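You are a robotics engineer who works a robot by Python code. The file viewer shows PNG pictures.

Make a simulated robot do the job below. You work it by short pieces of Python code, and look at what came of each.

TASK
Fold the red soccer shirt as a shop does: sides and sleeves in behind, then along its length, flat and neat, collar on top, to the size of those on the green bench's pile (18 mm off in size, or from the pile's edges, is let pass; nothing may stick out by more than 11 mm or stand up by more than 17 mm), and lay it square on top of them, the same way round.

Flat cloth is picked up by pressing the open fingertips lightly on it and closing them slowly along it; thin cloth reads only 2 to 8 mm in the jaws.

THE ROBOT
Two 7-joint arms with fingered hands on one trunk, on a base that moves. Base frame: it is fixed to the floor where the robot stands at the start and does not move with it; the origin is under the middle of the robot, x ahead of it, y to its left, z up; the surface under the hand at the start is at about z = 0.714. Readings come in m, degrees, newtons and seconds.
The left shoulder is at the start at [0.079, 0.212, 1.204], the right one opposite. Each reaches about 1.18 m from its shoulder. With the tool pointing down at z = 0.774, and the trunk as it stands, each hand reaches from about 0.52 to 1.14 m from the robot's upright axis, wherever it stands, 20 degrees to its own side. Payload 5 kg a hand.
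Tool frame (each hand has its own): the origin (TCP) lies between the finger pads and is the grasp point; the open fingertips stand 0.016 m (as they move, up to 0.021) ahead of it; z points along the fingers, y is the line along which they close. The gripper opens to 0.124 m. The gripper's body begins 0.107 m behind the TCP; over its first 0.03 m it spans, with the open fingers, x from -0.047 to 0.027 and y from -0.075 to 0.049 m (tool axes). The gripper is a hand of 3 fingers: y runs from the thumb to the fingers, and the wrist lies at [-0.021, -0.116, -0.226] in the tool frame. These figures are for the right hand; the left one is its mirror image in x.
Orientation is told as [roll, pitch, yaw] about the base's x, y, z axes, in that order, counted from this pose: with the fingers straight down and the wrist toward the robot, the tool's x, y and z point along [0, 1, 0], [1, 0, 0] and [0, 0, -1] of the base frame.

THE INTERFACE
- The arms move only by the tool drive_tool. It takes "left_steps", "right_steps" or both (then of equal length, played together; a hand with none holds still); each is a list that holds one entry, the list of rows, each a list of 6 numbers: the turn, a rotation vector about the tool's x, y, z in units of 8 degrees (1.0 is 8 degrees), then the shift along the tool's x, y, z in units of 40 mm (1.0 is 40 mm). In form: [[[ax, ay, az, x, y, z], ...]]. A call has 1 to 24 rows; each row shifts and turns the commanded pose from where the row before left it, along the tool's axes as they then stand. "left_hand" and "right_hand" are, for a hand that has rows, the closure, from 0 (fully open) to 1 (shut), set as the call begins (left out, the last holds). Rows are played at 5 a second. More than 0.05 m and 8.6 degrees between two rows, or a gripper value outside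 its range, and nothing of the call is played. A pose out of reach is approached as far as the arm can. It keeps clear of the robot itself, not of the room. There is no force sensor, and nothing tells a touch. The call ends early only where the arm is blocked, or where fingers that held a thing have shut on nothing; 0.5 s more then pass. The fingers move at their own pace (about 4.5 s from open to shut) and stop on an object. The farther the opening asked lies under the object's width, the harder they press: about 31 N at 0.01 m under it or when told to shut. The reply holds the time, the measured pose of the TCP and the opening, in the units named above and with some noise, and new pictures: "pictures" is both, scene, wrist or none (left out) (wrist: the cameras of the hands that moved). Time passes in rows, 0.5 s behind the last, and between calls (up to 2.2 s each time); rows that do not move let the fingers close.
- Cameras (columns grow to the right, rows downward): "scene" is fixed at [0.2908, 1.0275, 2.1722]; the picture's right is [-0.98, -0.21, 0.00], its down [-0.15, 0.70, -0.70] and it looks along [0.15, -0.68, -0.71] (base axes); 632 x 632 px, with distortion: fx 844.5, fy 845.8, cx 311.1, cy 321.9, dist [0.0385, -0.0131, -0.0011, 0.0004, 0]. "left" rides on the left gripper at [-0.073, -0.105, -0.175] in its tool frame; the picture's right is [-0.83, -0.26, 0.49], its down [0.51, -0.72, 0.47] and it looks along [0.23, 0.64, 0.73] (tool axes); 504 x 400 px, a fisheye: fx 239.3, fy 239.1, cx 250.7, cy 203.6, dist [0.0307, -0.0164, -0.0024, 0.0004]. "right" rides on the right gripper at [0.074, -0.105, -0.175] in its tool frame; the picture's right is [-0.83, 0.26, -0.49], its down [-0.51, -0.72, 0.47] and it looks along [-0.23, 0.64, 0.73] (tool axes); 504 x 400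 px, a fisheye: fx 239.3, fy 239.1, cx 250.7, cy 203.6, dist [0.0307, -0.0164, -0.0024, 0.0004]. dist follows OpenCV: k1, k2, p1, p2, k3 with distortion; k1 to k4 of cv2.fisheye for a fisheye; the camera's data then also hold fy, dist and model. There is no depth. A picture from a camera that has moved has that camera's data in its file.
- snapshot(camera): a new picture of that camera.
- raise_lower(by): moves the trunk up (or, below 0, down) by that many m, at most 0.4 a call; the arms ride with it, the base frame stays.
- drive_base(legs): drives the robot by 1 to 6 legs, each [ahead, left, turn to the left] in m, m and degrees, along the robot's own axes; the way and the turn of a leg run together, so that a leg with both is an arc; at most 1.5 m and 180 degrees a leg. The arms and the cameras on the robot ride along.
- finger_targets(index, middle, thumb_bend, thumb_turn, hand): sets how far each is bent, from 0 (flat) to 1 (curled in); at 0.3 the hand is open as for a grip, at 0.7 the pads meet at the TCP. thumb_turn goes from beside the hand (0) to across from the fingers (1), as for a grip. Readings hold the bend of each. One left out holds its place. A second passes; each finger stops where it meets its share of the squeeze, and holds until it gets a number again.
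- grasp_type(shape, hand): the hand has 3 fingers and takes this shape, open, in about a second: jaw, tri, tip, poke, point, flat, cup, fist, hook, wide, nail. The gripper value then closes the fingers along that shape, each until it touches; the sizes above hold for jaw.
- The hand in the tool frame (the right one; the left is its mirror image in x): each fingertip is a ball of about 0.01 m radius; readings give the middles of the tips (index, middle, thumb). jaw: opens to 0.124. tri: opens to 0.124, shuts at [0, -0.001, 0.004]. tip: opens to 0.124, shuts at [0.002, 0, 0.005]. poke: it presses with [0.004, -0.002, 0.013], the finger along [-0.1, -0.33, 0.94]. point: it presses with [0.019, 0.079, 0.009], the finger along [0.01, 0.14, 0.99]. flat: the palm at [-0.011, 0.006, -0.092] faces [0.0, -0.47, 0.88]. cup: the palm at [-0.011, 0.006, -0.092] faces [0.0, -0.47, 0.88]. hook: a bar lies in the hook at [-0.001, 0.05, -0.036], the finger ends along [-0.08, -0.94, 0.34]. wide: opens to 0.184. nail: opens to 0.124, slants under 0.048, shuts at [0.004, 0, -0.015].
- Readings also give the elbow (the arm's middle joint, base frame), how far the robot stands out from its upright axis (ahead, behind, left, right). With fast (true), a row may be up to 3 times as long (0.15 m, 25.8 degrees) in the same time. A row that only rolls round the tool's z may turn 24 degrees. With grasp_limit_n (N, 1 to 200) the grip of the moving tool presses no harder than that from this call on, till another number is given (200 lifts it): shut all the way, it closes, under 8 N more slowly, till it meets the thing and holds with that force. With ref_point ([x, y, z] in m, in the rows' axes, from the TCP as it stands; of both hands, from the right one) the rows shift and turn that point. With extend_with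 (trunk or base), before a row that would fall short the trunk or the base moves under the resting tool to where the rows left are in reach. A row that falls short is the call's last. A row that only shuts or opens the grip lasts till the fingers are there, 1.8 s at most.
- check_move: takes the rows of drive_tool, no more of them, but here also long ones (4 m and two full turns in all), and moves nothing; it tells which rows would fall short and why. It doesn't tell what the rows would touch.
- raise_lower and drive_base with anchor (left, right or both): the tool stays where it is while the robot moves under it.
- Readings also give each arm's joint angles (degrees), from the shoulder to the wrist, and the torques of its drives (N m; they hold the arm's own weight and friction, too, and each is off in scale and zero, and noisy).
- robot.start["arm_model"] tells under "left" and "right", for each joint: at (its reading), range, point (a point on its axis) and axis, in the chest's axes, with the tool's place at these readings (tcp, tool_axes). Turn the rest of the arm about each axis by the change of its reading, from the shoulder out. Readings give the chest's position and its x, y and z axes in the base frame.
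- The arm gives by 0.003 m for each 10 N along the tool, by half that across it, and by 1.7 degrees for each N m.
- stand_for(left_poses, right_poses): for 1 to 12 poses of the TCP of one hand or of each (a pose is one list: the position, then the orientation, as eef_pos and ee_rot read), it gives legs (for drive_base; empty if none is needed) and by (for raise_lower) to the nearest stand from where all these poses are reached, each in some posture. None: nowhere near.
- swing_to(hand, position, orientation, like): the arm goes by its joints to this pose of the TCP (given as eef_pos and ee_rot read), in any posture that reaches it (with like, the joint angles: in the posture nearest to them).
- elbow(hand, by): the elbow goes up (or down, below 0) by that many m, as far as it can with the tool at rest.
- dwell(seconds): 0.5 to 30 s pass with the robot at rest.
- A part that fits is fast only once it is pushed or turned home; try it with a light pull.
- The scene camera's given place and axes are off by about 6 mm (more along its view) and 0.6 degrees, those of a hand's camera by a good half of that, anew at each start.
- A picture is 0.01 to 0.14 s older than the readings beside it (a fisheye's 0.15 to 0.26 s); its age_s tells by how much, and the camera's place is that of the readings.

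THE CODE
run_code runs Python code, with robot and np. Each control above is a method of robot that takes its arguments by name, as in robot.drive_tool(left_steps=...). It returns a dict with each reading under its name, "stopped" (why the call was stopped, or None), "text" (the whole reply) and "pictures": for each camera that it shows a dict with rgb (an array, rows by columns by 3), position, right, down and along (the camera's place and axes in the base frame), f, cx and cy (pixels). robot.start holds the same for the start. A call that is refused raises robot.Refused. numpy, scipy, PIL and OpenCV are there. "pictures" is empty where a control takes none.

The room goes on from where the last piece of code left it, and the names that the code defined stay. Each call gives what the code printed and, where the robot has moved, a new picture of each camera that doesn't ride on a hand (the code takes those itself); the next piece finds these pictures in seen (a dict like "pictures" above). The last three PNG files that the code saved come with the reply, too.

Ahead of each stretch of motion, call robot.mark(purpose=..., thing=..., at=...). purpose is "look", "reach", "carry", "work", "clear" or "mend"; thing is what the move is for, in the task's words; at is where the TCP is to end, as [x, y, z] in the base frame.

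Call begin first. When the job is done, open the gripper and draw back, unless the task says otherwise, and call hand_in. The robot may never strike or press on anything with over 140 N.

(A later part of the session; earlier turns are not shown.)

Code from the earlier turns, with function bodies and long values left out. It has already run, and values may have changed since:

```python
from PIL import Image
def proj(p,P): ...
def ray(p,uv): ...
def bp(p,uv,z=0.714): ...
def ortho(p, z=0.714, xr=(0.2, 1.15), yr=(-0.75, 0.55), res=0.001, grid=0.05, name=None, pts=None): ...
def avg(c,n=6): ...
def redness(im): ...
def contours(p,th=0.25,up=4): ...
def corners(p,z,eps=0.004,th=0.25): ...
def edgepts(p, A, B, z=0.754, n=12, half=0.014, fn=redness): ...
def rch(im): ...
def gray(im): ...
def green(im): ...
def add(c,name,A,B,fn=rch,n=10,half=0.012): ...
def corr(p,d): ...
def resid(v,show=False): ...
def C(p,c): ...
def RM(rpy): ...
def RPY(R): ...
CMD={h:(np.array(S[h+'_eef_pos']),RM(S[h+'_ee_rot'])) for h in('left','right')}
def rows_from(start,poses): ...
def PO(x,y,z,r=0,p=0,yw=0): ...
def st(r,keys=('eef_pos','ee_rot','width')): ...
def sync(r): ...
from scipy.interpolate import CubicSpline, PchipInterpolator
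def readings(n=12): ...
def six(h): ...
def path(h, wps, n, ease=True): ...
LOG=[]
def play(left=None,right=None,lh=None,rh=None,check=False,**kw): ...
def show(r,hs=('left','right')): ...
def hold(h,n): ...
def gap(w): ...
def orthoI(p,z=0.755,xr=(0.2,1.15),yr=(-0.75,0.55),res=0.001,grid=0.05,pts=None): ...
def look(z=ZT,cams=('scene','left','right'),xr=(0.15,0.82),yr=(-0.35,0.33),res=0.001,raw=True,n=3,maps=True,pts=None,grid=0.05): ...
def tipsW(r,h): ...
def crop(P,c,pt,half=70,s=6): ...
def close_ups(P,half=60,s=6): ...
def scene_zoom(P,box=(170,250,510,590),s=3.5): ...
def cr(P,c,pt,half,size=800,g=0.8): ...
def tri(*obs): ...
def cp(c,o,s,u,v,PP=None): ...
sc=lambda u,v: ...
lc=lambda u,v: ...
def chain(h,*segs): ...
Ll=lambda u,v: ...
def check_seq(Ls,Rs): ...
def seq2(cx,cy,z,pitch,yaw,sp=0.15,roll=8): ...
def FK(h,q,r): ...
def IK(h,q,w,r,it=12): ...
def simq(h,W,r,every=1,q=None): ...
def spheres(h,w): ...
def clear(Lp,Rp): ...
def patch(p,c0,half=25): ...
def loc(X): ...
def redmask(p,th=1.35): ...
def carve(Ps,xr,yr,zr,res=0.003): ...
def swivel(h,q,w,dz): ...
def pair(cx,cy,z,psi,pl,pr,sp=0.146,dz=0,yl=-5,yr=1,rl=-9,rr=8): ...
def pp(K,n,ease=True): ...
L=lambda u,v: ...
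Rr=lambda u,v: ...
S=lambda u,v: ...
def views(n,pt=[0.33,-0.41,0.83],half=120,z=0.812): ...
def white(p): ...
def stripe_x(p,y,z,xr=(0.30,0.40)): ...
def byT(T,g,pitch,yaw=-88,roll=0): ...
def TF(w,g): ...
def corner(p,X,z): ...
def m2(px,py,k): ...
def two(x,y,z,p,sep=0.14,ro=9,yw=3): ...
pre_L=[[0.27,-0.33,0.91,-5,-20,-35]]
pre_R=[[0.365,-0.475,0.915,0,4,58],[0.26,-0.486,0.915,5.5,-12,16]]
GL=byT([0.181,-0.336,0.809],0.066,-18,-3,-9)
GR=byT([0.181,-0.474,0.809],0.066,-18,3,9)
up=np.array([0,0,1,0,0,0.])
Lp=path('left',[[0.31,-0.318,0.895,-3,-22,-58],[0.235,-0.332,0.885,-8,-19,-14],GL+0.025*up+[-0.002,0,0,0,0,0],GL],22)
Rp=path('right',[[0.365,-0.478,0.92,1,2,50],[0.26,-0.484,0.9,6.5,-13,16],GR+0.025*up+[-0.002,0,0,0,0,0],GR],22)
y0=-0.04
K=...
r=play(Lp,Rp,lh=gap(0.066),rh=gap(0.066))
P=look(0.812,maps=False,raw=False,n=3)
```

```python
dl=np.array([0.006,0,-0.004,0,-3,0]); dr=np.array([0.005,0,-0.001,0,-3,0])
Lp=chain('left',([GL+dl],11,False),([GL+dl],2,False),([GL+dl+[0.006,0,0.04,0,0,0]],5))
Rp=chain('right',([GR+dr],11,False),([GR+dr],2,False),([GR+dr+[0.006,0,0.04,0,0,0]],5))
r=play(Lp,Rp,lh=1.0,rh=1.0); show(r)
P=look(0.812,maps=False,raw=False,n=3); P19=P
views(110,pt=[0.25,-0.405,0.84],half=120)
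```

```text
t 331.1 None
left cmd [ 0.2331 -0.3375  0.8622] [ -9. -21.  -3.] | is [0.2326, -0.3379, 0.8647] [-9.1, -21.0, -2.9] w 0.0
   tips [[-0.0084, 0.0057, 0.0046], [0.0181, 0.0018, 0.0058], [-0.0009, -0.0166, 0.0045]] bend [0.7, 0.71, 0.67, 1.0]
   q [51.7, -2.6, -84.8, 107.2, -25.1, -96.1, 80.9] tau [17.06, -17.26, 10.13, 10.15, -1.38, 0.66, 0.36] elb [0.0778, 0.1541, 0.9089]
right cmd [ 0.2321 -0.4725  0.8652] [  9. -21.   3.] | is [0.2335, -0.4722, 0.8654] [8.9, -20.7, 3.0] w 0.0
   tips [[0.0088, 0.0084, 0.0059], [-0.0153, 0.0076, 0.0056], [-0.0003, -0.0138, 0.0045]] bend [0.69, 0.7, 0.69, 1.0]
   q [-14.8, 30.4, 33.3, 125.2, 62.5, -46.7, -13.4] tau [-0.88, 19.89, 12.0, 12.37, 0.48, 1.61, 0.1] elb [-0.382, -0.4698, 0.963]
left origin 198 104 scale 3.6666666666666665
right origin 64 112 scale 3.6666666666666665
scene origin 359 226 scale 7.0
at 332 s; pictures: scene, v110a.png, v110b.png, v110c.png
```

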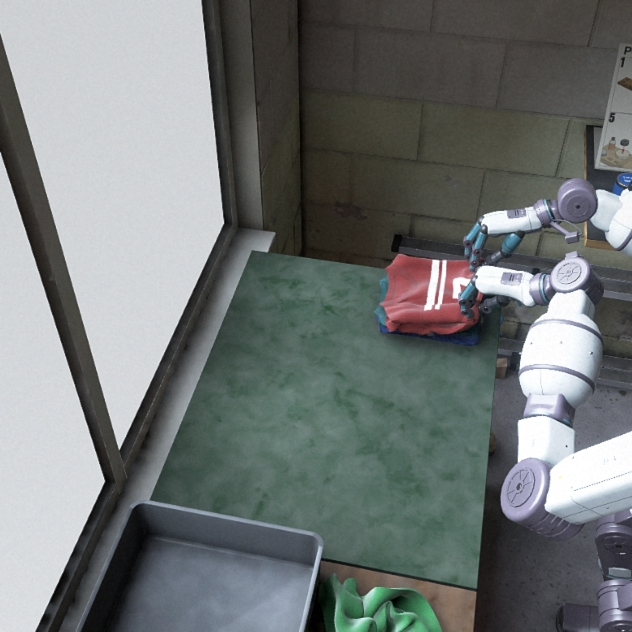

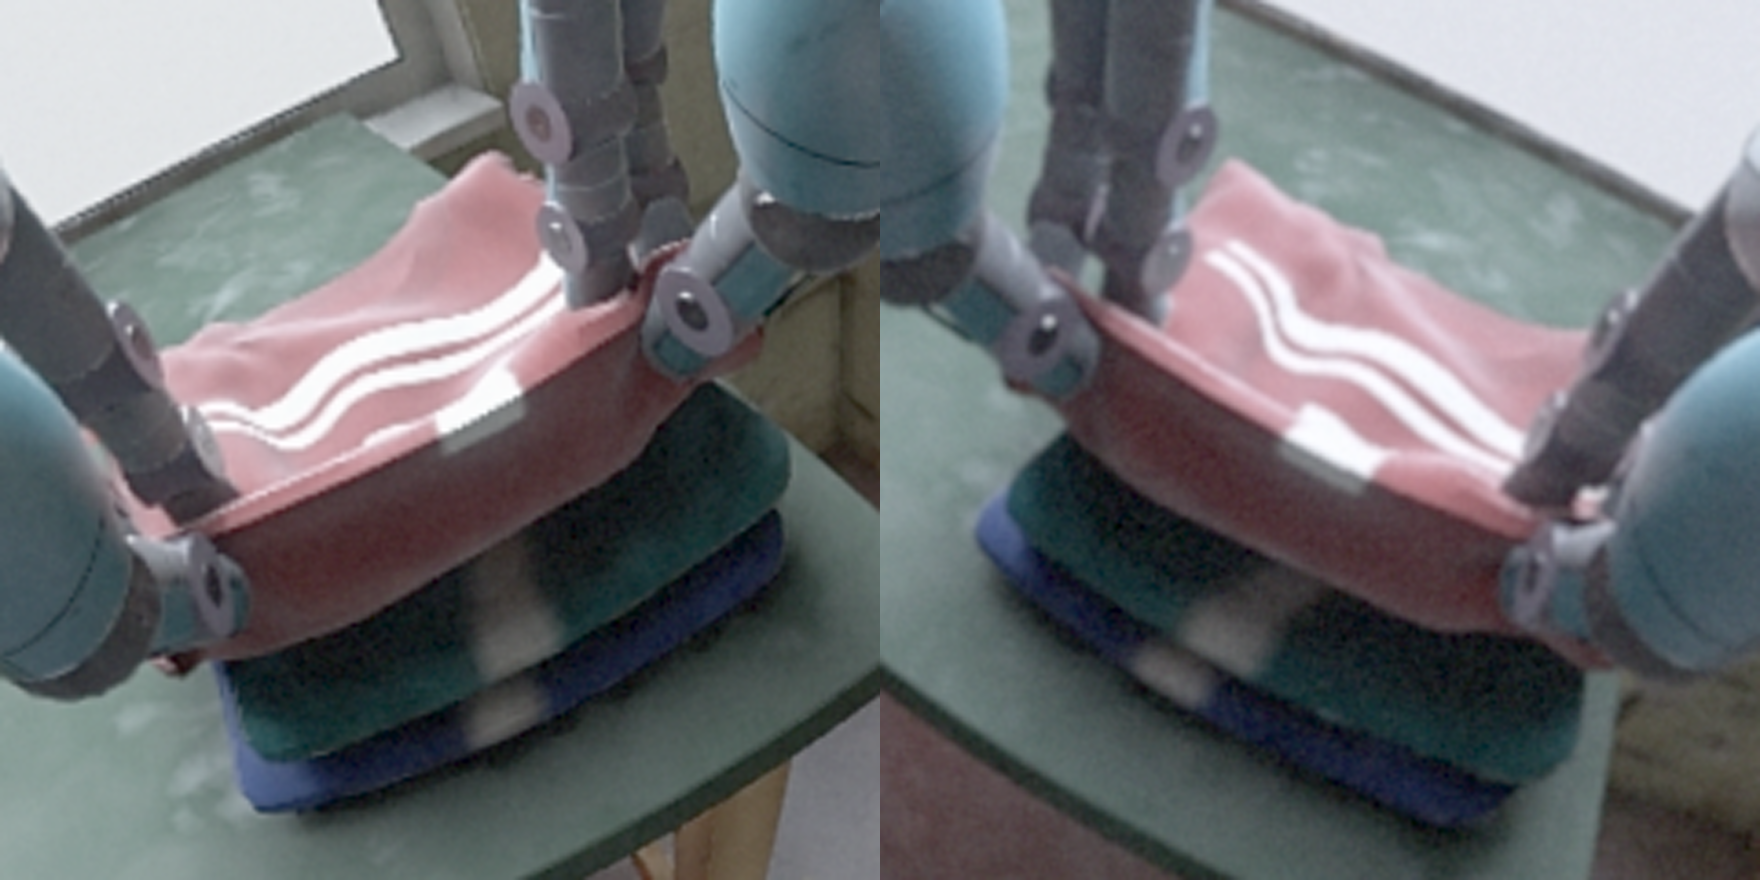

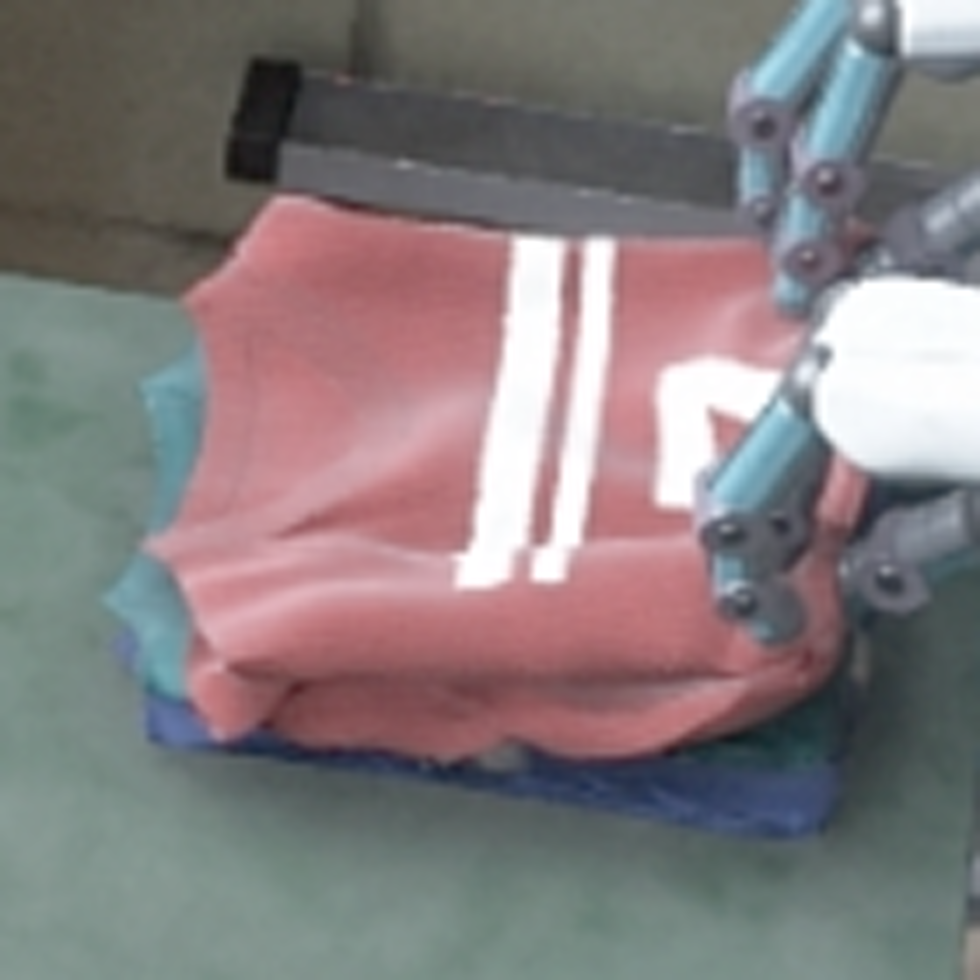

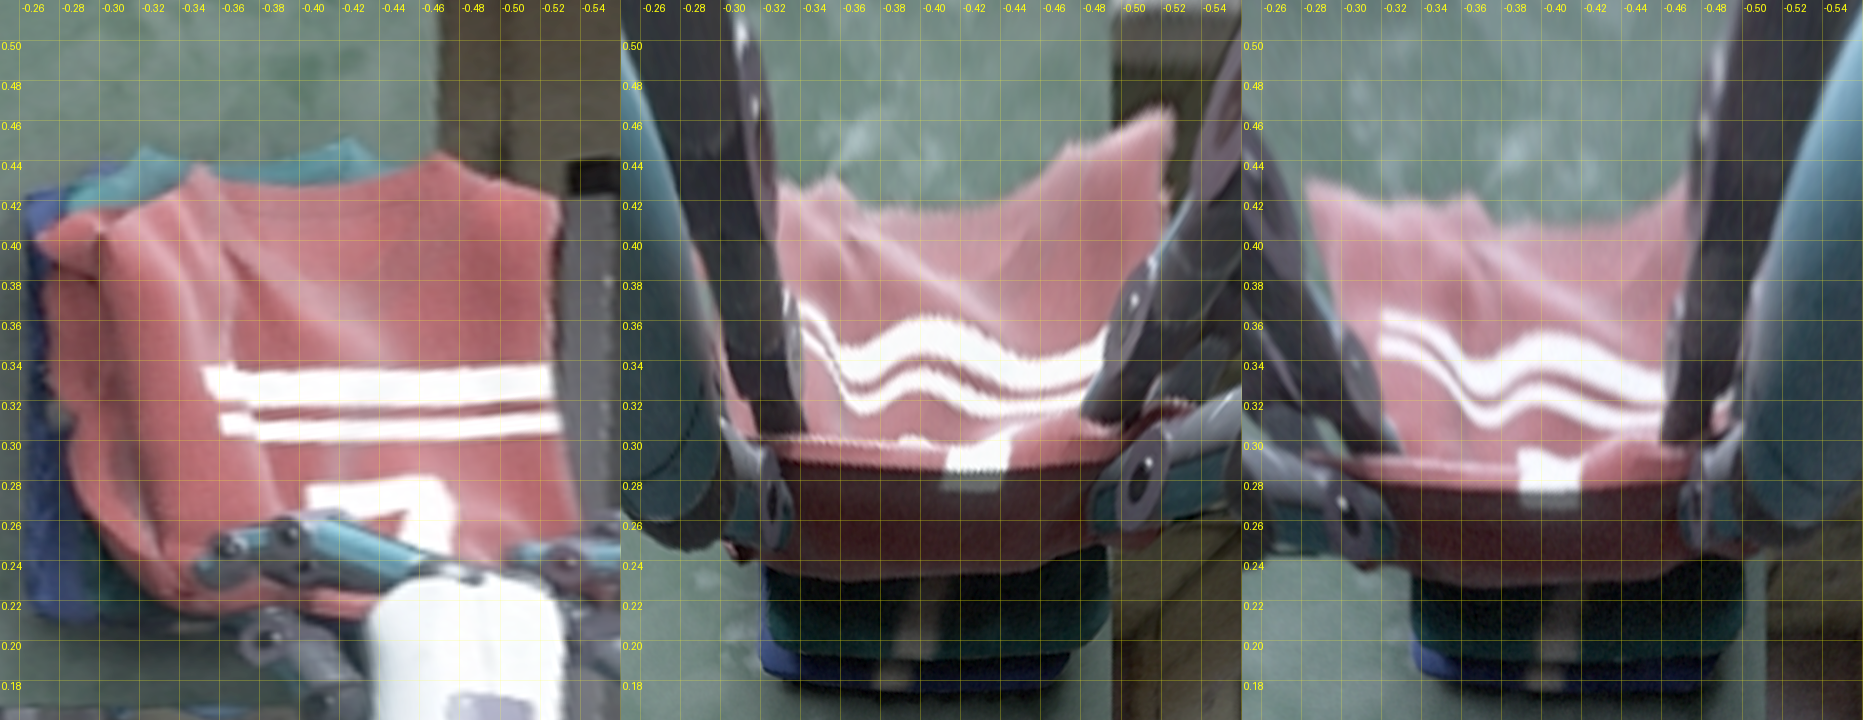

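```python
y0=-0.04
def pr(K,n,ease=True):
    # both hands with one timing: K rows (x,y,z,pitch[,sep,roll])
    l,rr=six('left'),six('right')
    W=[np.r_[l,rr]]+[np.r_[two(*k)[0],two(*k)[1]] for k in K]; W=np.array(W,float)
    d=np.maximum(np.maximum(np.linalg.norm(np.diff(W[:,:3],axis=0),axis=1),np.linalg.norm(np.diff(W[:,6:9],axis=0),axis=1)),np.abs(np.diff(W[:,[3,4,5,9,10,11]],axis=0)).max(1)/200)+1e-6
    s=np.r_[0,np.cumsum(d)]/d.sum(); t=np.arange(1,n+1)/n
    if ease: t=0.5*t+0.5*(0.5-0.5*np.cos(np.pi*t))
    X=PchipInterpolator(s,W)(t); return X[:,:6],X[:,6:]
S=0.135
Lp,Rp=pr([(0.285,-0.405,0.975,-20,S),(0.385,-0.39,1.09,-18,S),(0.375,-0.22,1.095,-8,S),(0.305,y0,1.06,5,S)],24)
print(min(clear(Lp,Rp))); play(Lp,Rp,check=True)
q=simq('right',Rp,r,4)
```

```text
0.009
left_steps max step 0.042 2.4
right_steps max step 0.042 2.4
['every row is in reach']
right [  0.237  -0.473   0.879   9.    -20.909   3.   ] q [-14.  31.  34. 126.  62. -48. -12.] e 0.0 elb [-0.38 -0.48  0.96] wr [ 0.05 -0.54  1.04]
right [  0.273  -0.473   0.955   9.    -20.229   3.   ] q [ -8.  37.  35. 129.  61. -56.  -2.] e 0.0 elb [-0.33 -0.52  0.97] wr [ 0.09 -0.54  1.12]
right [  0.36   -0.466   1.063   9.    -18.97    3.   ] q [  9.  51.  28. 125.  60. -64.  12.] e 0.0 elb [-0.2  -0.59  1.02] wr [ 0.18 -0.53  1.23]
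right [  0.382  -0.396   1.094   9.    -14.277   3.   ] q [ 22.  57.  13. 128.  57. -71.  27.] e 0.0 elb [-0.13 -0.62  1.06] wr [ 0.22 -0.46  1.28]
right [ 0.368 -0.25   1.093  9.    -5.52   3.   ] q [ 45.  51. -13. 134.  49. -89.  44.] e 0.0 elb [-0.02 -0.58  1.05] wr [ 0.24 -0.31  1.3 ]
right [ 0.331 -0.154  1.074  9.     1.367  3.   ] q [  53.   42.  -25.  138.   45. -103.   53.] e 0.0 elb [ 0.05 -0.52  1.02] wr [ 0.22 -0.22  1.3 ]
right [ 0.305 -0.108  1.06   9.     5.     3.   ] q [  55.   37.  -31.  139.   43. -109.   58.] e 0.0 elb [ 0.08 -0.48  1.01] wr [ 0.21 -0.17  1.29]
at 332 s; pictures: scene
```

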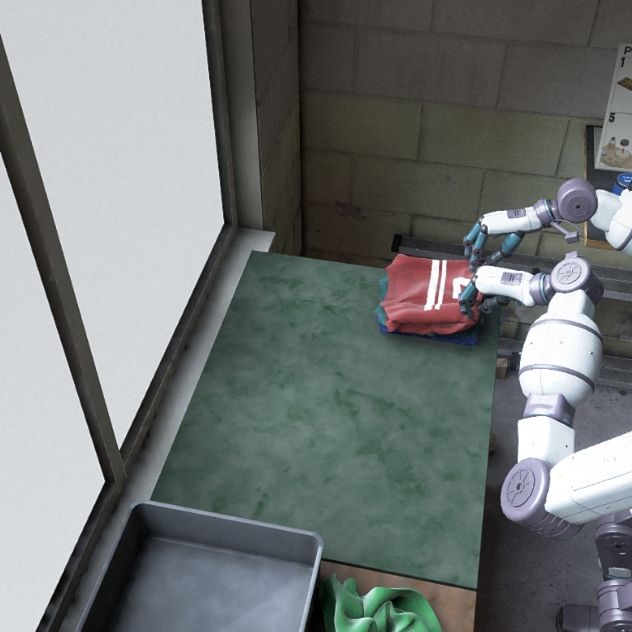

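```python
robot.mark(purpose='mend',thing='red soccer shirt (back to the bench to refold)',at=[0.305,y0,1.06])
r=play(Lp,Rp); show(r)
P=look(0.755,maps=False,raw=True,n=3); P20=P
Image.fromarray(cr(P,'scene',[0.305,y0,0.93],130,1040,0.65)).save('w6.png')
```

```text
t 337.0 None
left cmd [0.305  0.0275 1.06  ] [-9.  5. -3.] | is [0.3041, 0.0268, 1.062] [-9.1, 4.8, -2.9] w 0.0
   tips [[-0.0095, 0.0057, 0.0063], [0.0178, 0.0004, 0.0044], [-0.0014, -0.0153, 0.0038]] bend [0.7, 0.72, 0.68, 1.0]
   q [85.0, 43.0, -67.0, 136.8, 49.8, -94.9, 83.5] tau [24.63, 6.52, 16.22, 2.59, -0.84, 0.65, 0.27] elb [0.1679, 0.5131, 1.169]
right cmd [ 0.305  -0.1075  1.06  ] [9. 5. 3.] | is [0.3065, -0.1085, 1.0603] [9.1, 4.6, 2.9] w 0.0
   tips [[0.009, 0.0069, 0.0058], [-0.0157, 0.0065, 0.0055], [-0.0003, -0.0138, 0.0045]] bend [0.69, 0.7, 0.69, 1.0]
   q [60.4, 42.8, -37.6, 138.8, 46.1, -102.8, 63.6] tau [26.95, 9.36, 12.74, 4.38, -0.81, 1.0, 0.1] elb [0.0809, -0.521, 1.0529]
scene origin 296 251 scale 4.0
at 338 s; pictures: scene, hands.png, w6.png
```

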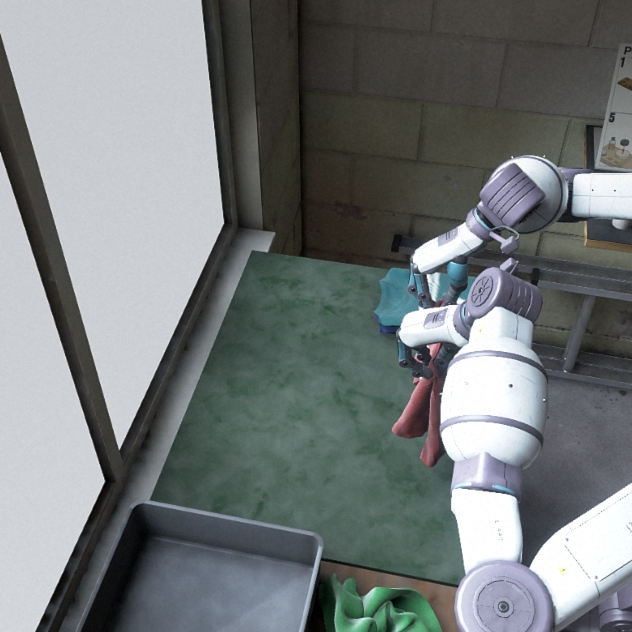

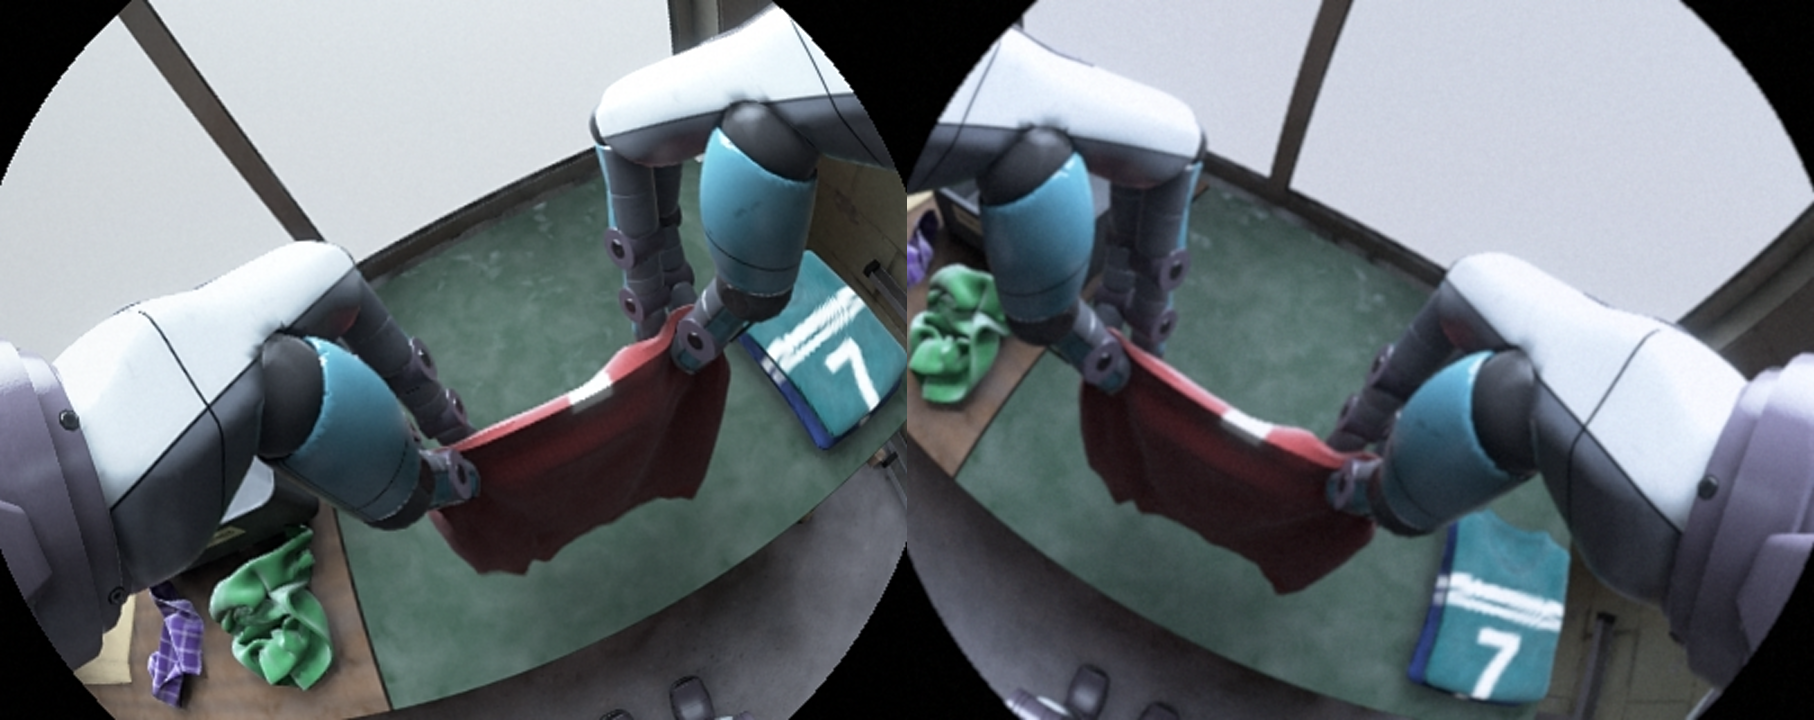

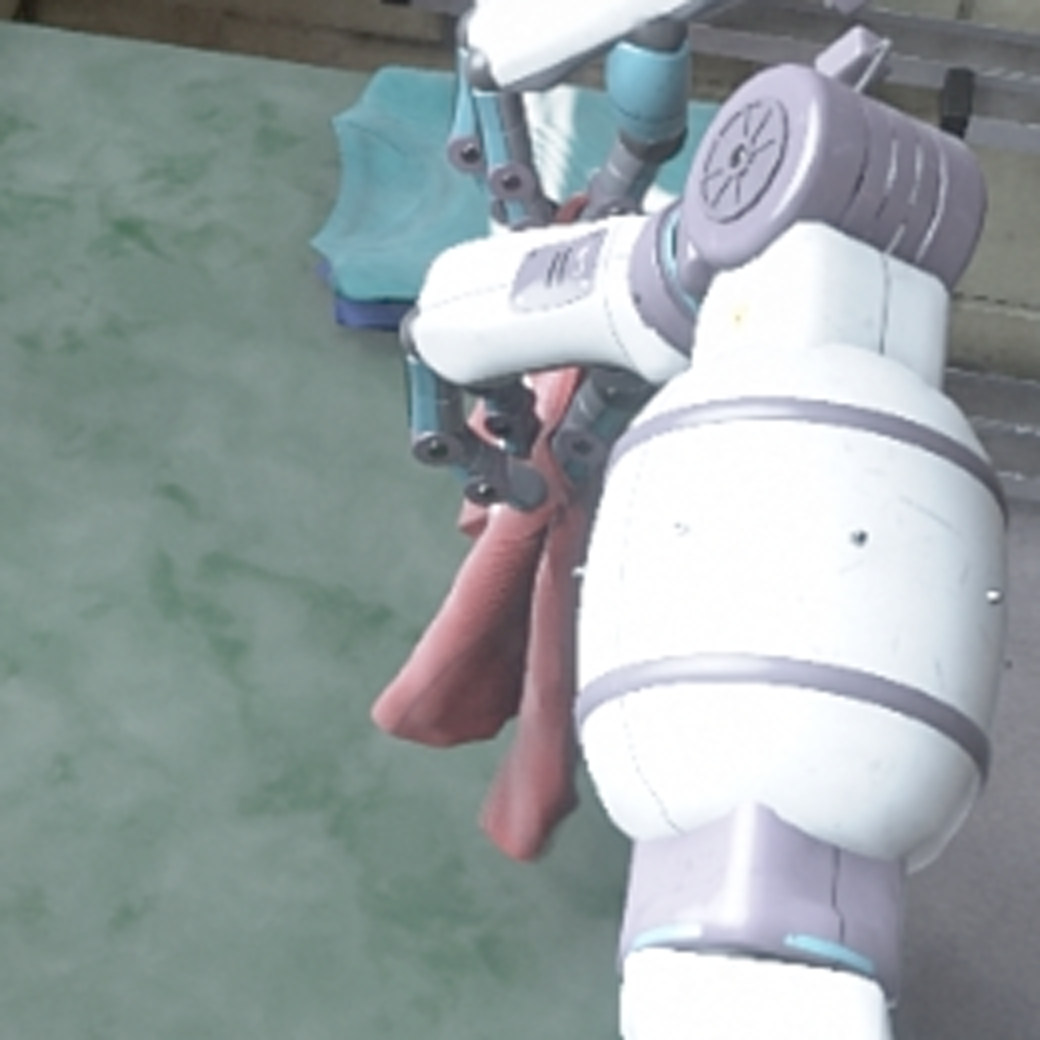

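```python
for n,a,b in (('hemL',(479,573),(1114-907,501)),('hemL2',(527,574),(1135-907,500)),('hemR',(695,497),(1279-907,593))):
    print(n,tri((P['left'],np.array(a)/1.8),(P['right'],np.array(b)/1.8)))
for n,uv in (('sh',(378,715)),('sh2',(450,742)),('hem',(525,858))):
    u=np.array(uv)/4+[296,251]
    print(n,[bp(P['scene'],u,z)[0].round(3) for z in (0.81,0.83,0.85)])
Image.fromarray(np.hstack([cr(P,'left',[0.305,y0,0.9],100,900,0.5),cr(P,'right',[0.305,y0,0.9],100,900,0.5)])).save('w7.png')
```

```text
hemL (array([0.265 , 0.0723, 0.8314]), [14.2, 14.2])
hemL2 (array([0.2831, 0.0804, 0.6299]), [1.8, 1.9])
hemR (array([ 0.2506, -0.1332,  0.7971]), [0.3, 0.3])
sh [array([ 0.359, -0.003,  0.81 ]), array([0.358, 0.012, 0.83 ]), array([0.357, 0.027, 0.85 ])]
sh2 [array([0.322, 0.006, 0.81 ]), array([0.321, 0.021, 0.83 ]), array([0.321, 0.036, 0.85 ])]
hem [array([0.278, 0.066, 0.81 ]), array([0.278, 0.08 , 0.83 ]), array([0.278, 0.094, 0.85 ])]
left origin 227 161 scale 4.5
right origin 75 169 scale 4.5
at 338 s; pictures: w7.png
```

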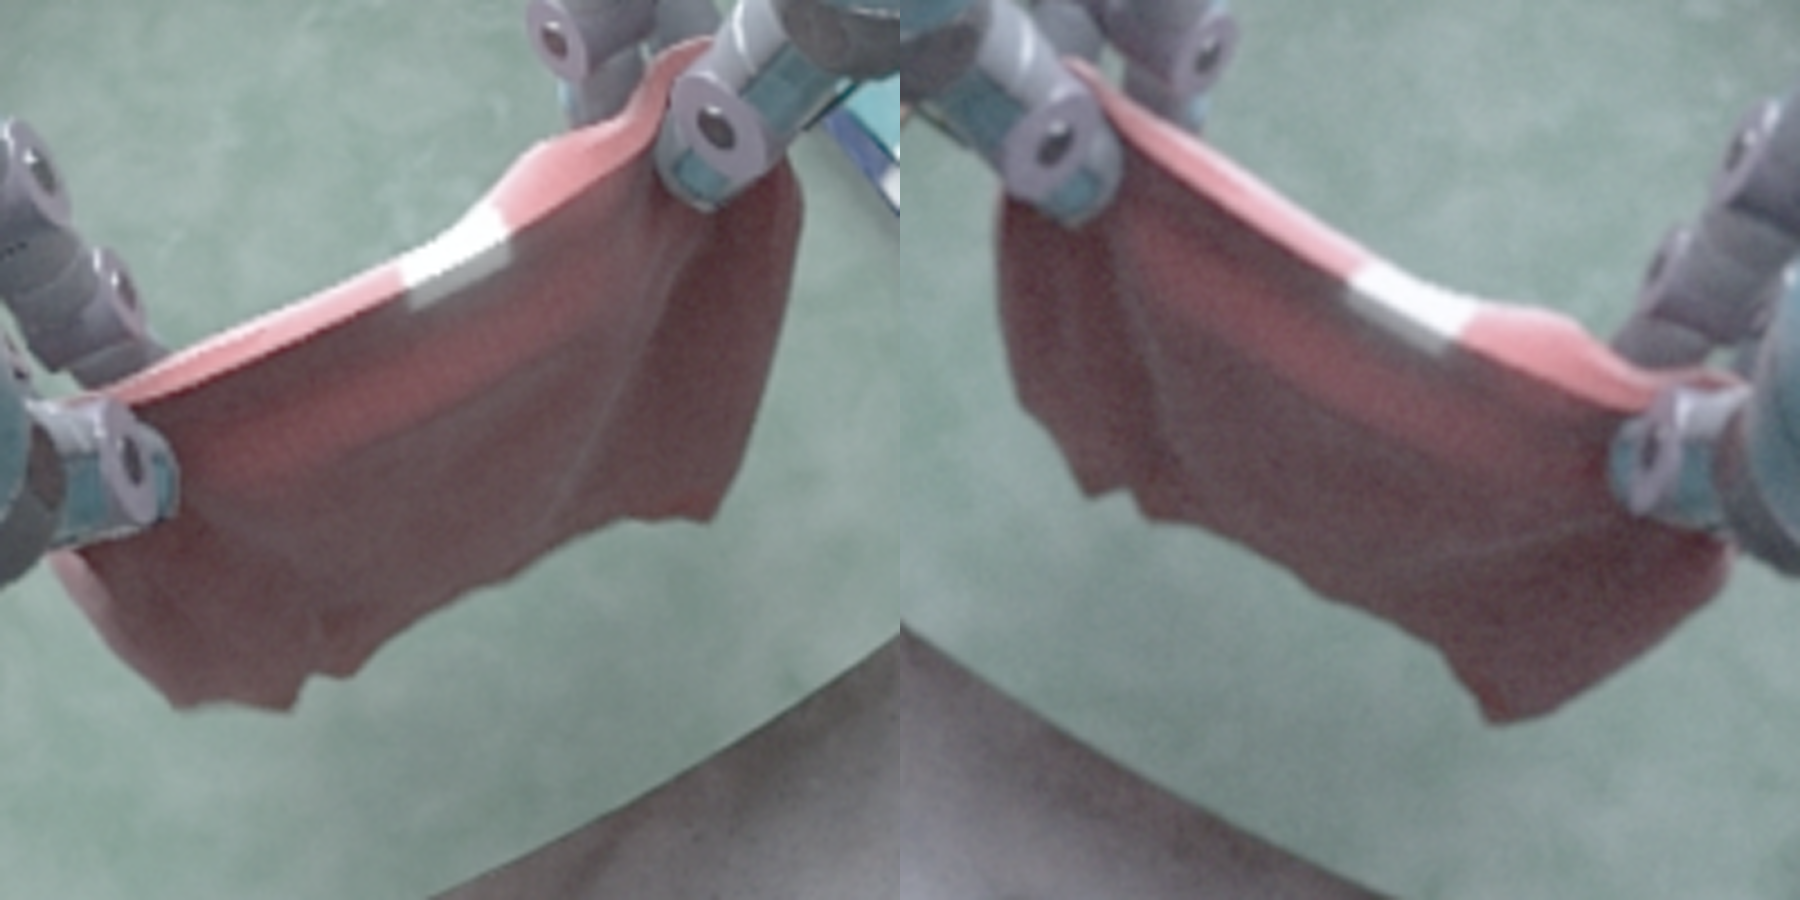

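```python
def rebase(r0,r1):
    a=np.array(r0['robot x, y, heading']); b=np.array(r1['robot x, y, heading']); d=np.radians(b[2]-a[2])
    Rz=np.array([[np.cos(d),-np.sin(d),0],[np.sin(d),np.cos(d),0],[0,0,1]])
    for h in CMD:
        p,Rm_=CMD[h]; CMD[h]=(Rz@(p-np.r_[a[:2],0])+np.r_[b[:2],0],Rz@Rm_)
r0=r
r=robot.drive_base(legs=[[-0.13,0,0]]); LOG.append(r); rebase(r0,r)
print(r['robot x, y, heading']); show(r)
P=look(0.755,maps=False,raw=True,n=2)
```

```text
[-0.3562, 0.0024, -0.3]
t 340.4 None
left cmd [0.1805 0.0249 1.06  ] [-9.   5.  -3.2] | is [0.1756, 0.0276, 1.062] [-9.1, 4.8, -2.9] w 0.0
   tips [[-0.0095, 0.0057, 0.0063], [0.0178, 0.0004, 0.0044], [-0.0014, -0.0153, 0.0038]] bend [0.7, 0.72, 0.68, 1.0]
   q [85.0, 42.9, -67.0, 136.8, 49.8, -94.9, 83.5] tau [24.19, 5.7, 17.13, 2.97, -0.76, 0.46, 0.27] elb [0.0392, 0.513, 1.1691]
right cmd [ 0.18   -0.1101  1.06  ] [9.  5.  2.8] | is [0.1778, -0.1076, 1.0606] [8.9, 5.0, 2.9] w 0.0
   tips [[0.009, 0.0069, 0.0058], [-0.0157, 0.0065, 0.0055], [-0.0003, -0.0138, 0.0045]] bend [0.69, 0.7, 0.69, 1.0]
   q [60.7, 42.6, -37.7, 138.6, 46.4, -103.3, 63.7] tau [26.71, 10.38, 13.14, 4.81, -0.92, 0.98, 0.03] elb [-0.0461, -0.5199, 1.053]
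at 341 s; pictures: scene, hands.png
```

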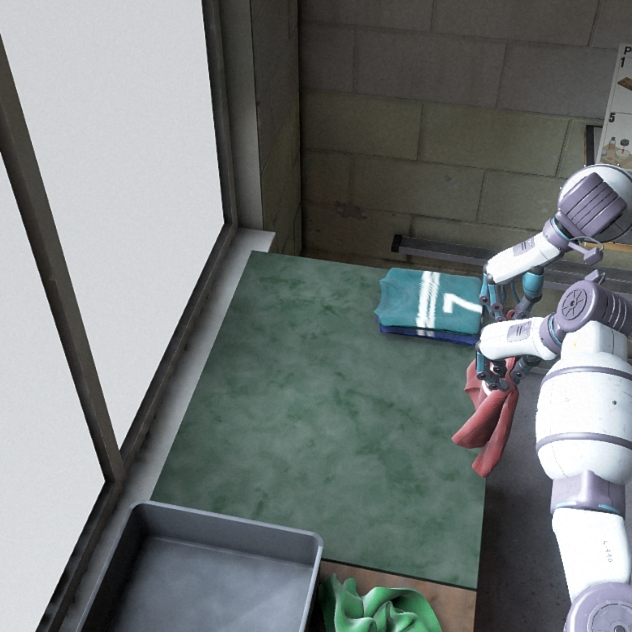

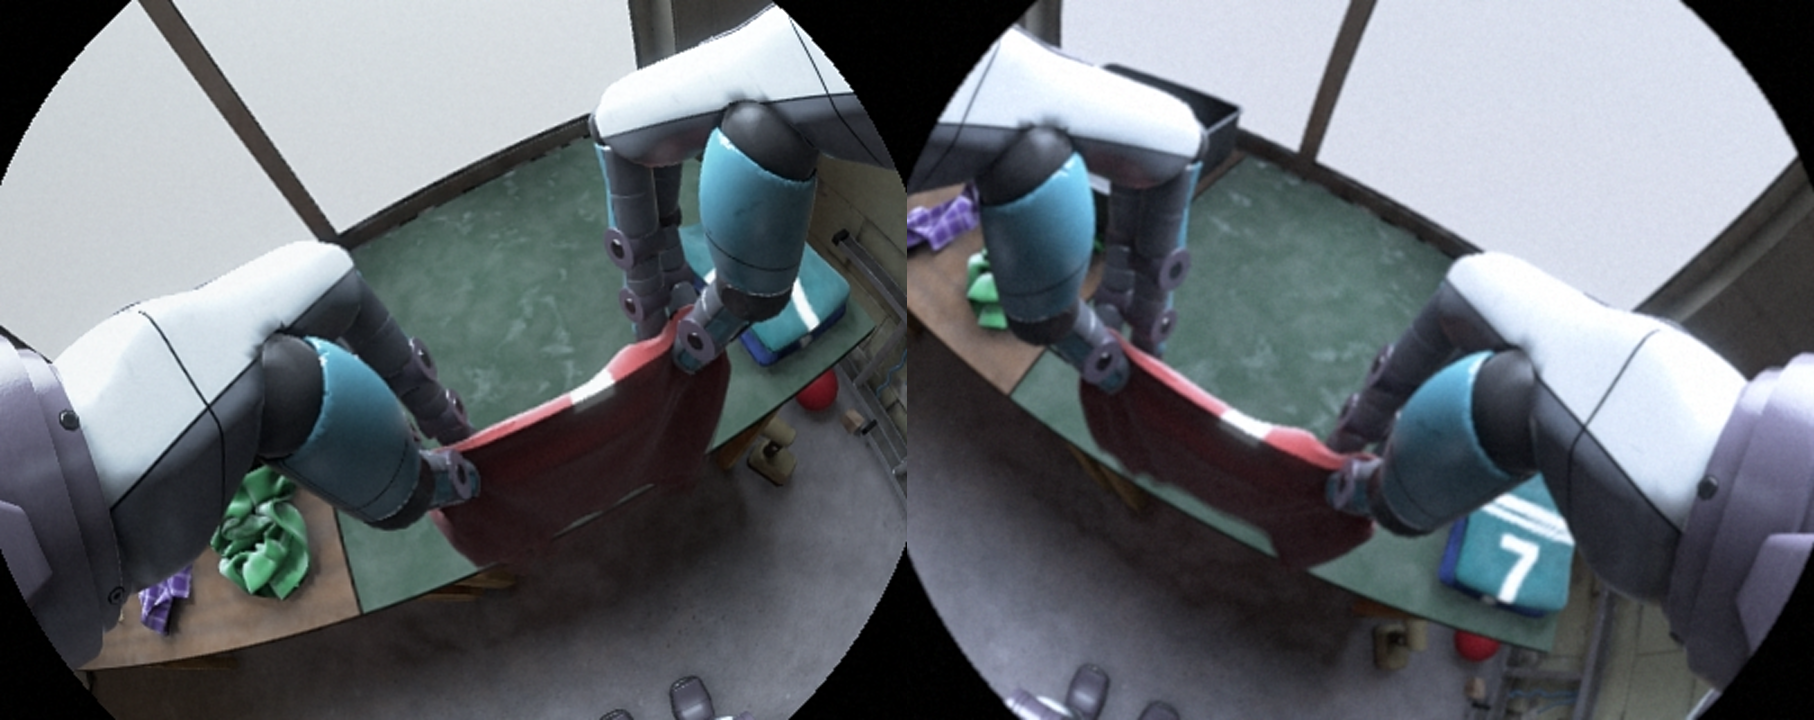

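```python
CMD['left']=PO(0.1764,0.0283,1.06,-9,5,-3); CMD['right']=PO(0.1764,-0.1067,1.06,9,5,3)
y0=-0.0392
Lp,Rp=pr([(0.19,y0,1.005,5,S),(0.245,y0,0.972,6,S),(0.325,y0,0.912,10,S),(0.402,y0,0.835,17,S),(0.45,y0,0.784,22,S)],20)
print(min(clear(Lp,Rp))); play(Lp,Rp,check=True)
```

```text
0.003
left_steps max step 0.026 1.6
right_steps max step 0.026 1.6
['every row is in reach']
at 343 s; pictures: scene
```

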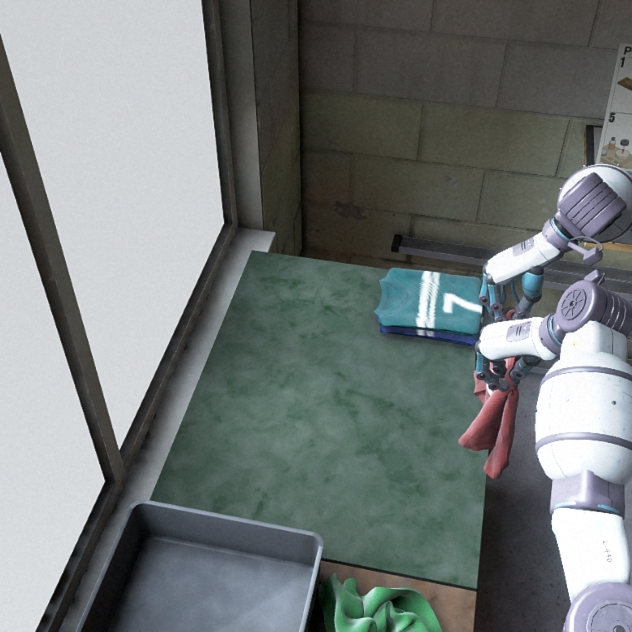

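```python
Lp,Rp=pr([(0.19,y0,1.005,5,S,9.5),(0.245,y0,0.972,6,S,10),(0.325,y0,0.912,10,S,10.5),(0.402,y0,0.835,17,S,11),(0.45,y0,0.785,22,S,11.5)],20)
print(min(clear(Lp,Rp)),clear(Lp,Rp)[-1])
robot.mark(purpose='mend',thing='red soccer shirt (lay it face down on the bench)',at=[0.45,y0,0.785])
r=play(Lp,Rp); show(r)
def bviews(n,pt,half=130,z=0.765,xr=(0.15,0.78),yr=(-0.22,0.14),sh=130):
    Image.fromarray(np.hstack([cr(P,'left',pt,half,880,0.55),cr(P,'right',pt,half,880,0.55)])).save(f'b{n}a.png')
    Image.fromarray(cr(P,'scene',pt,sh,1040,0.65)).save(f'b{n}b.png')
    Image.fromarray((255*(np.hstack([orthoI(P[c],z,xr,yr,0.0006,0.02) for c in ('scene','left','right')])/255.)**0.7).astype(np.uint8)).save(f'b{n}c.png')
P=look(0.765,maps=False,raw=False,n=3); P21=P
bviews(1,[0.36,y0,0.77])
```

```text
0.01 0.019
t 347.5 None
left cmd [0.45   0.0283 0.785 ] [-11.5  22.   -3. ] | is [0.4499, 0.0278, 0.7882] [-11.7, 22.0, -2.9] w 0.0
   tips [[-0.0095, 0.0057, 0.0063], [0.0178, 0.0004, 0.0044], [-0.0014, -0.0153, 0.0038]] bend [0.7, 0.72, 0.68, 1.0]
   q [79.2, 24.1, -72.5, 70.5, 59.5, -66.5, 47.4] tau [35.02, 4.62, 17.06, 5.62, -0.26, 1.07, 0.36] elb [0.088, 0.3751, 1.092]
right cmd [ 0.45   -0.1067  0.785 ] [11.5 22.   3. ] | is [0.4511, -0.1088, 0.7858] [11.2, 21.9, 2.8] w 0.0
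   tips [[0.009, 0.0069, 0.0058], [-0.0157, 0.0065, 0.0055], [-0.0003, -0.0138, 0.0045]] bend [0.7, 0.71, 0.69, 1.0]
   q [65.8, 23.3, -46.3, 71.8, 46.2, -77.0, 33.3] tau [41.95, 4.93, 13.33, 10.19, -0.07, 0.94, -0.01] elb [0.034, -0.377, 1.0171]
left origin 228 172 scale 3.3846153846153846
right origin 12 181 scale 3.3846153846153846
scene origin 261 298 scale 4.0
at 348 s; pictures: scene, b1a.png, b1b.png, b1c.png
```

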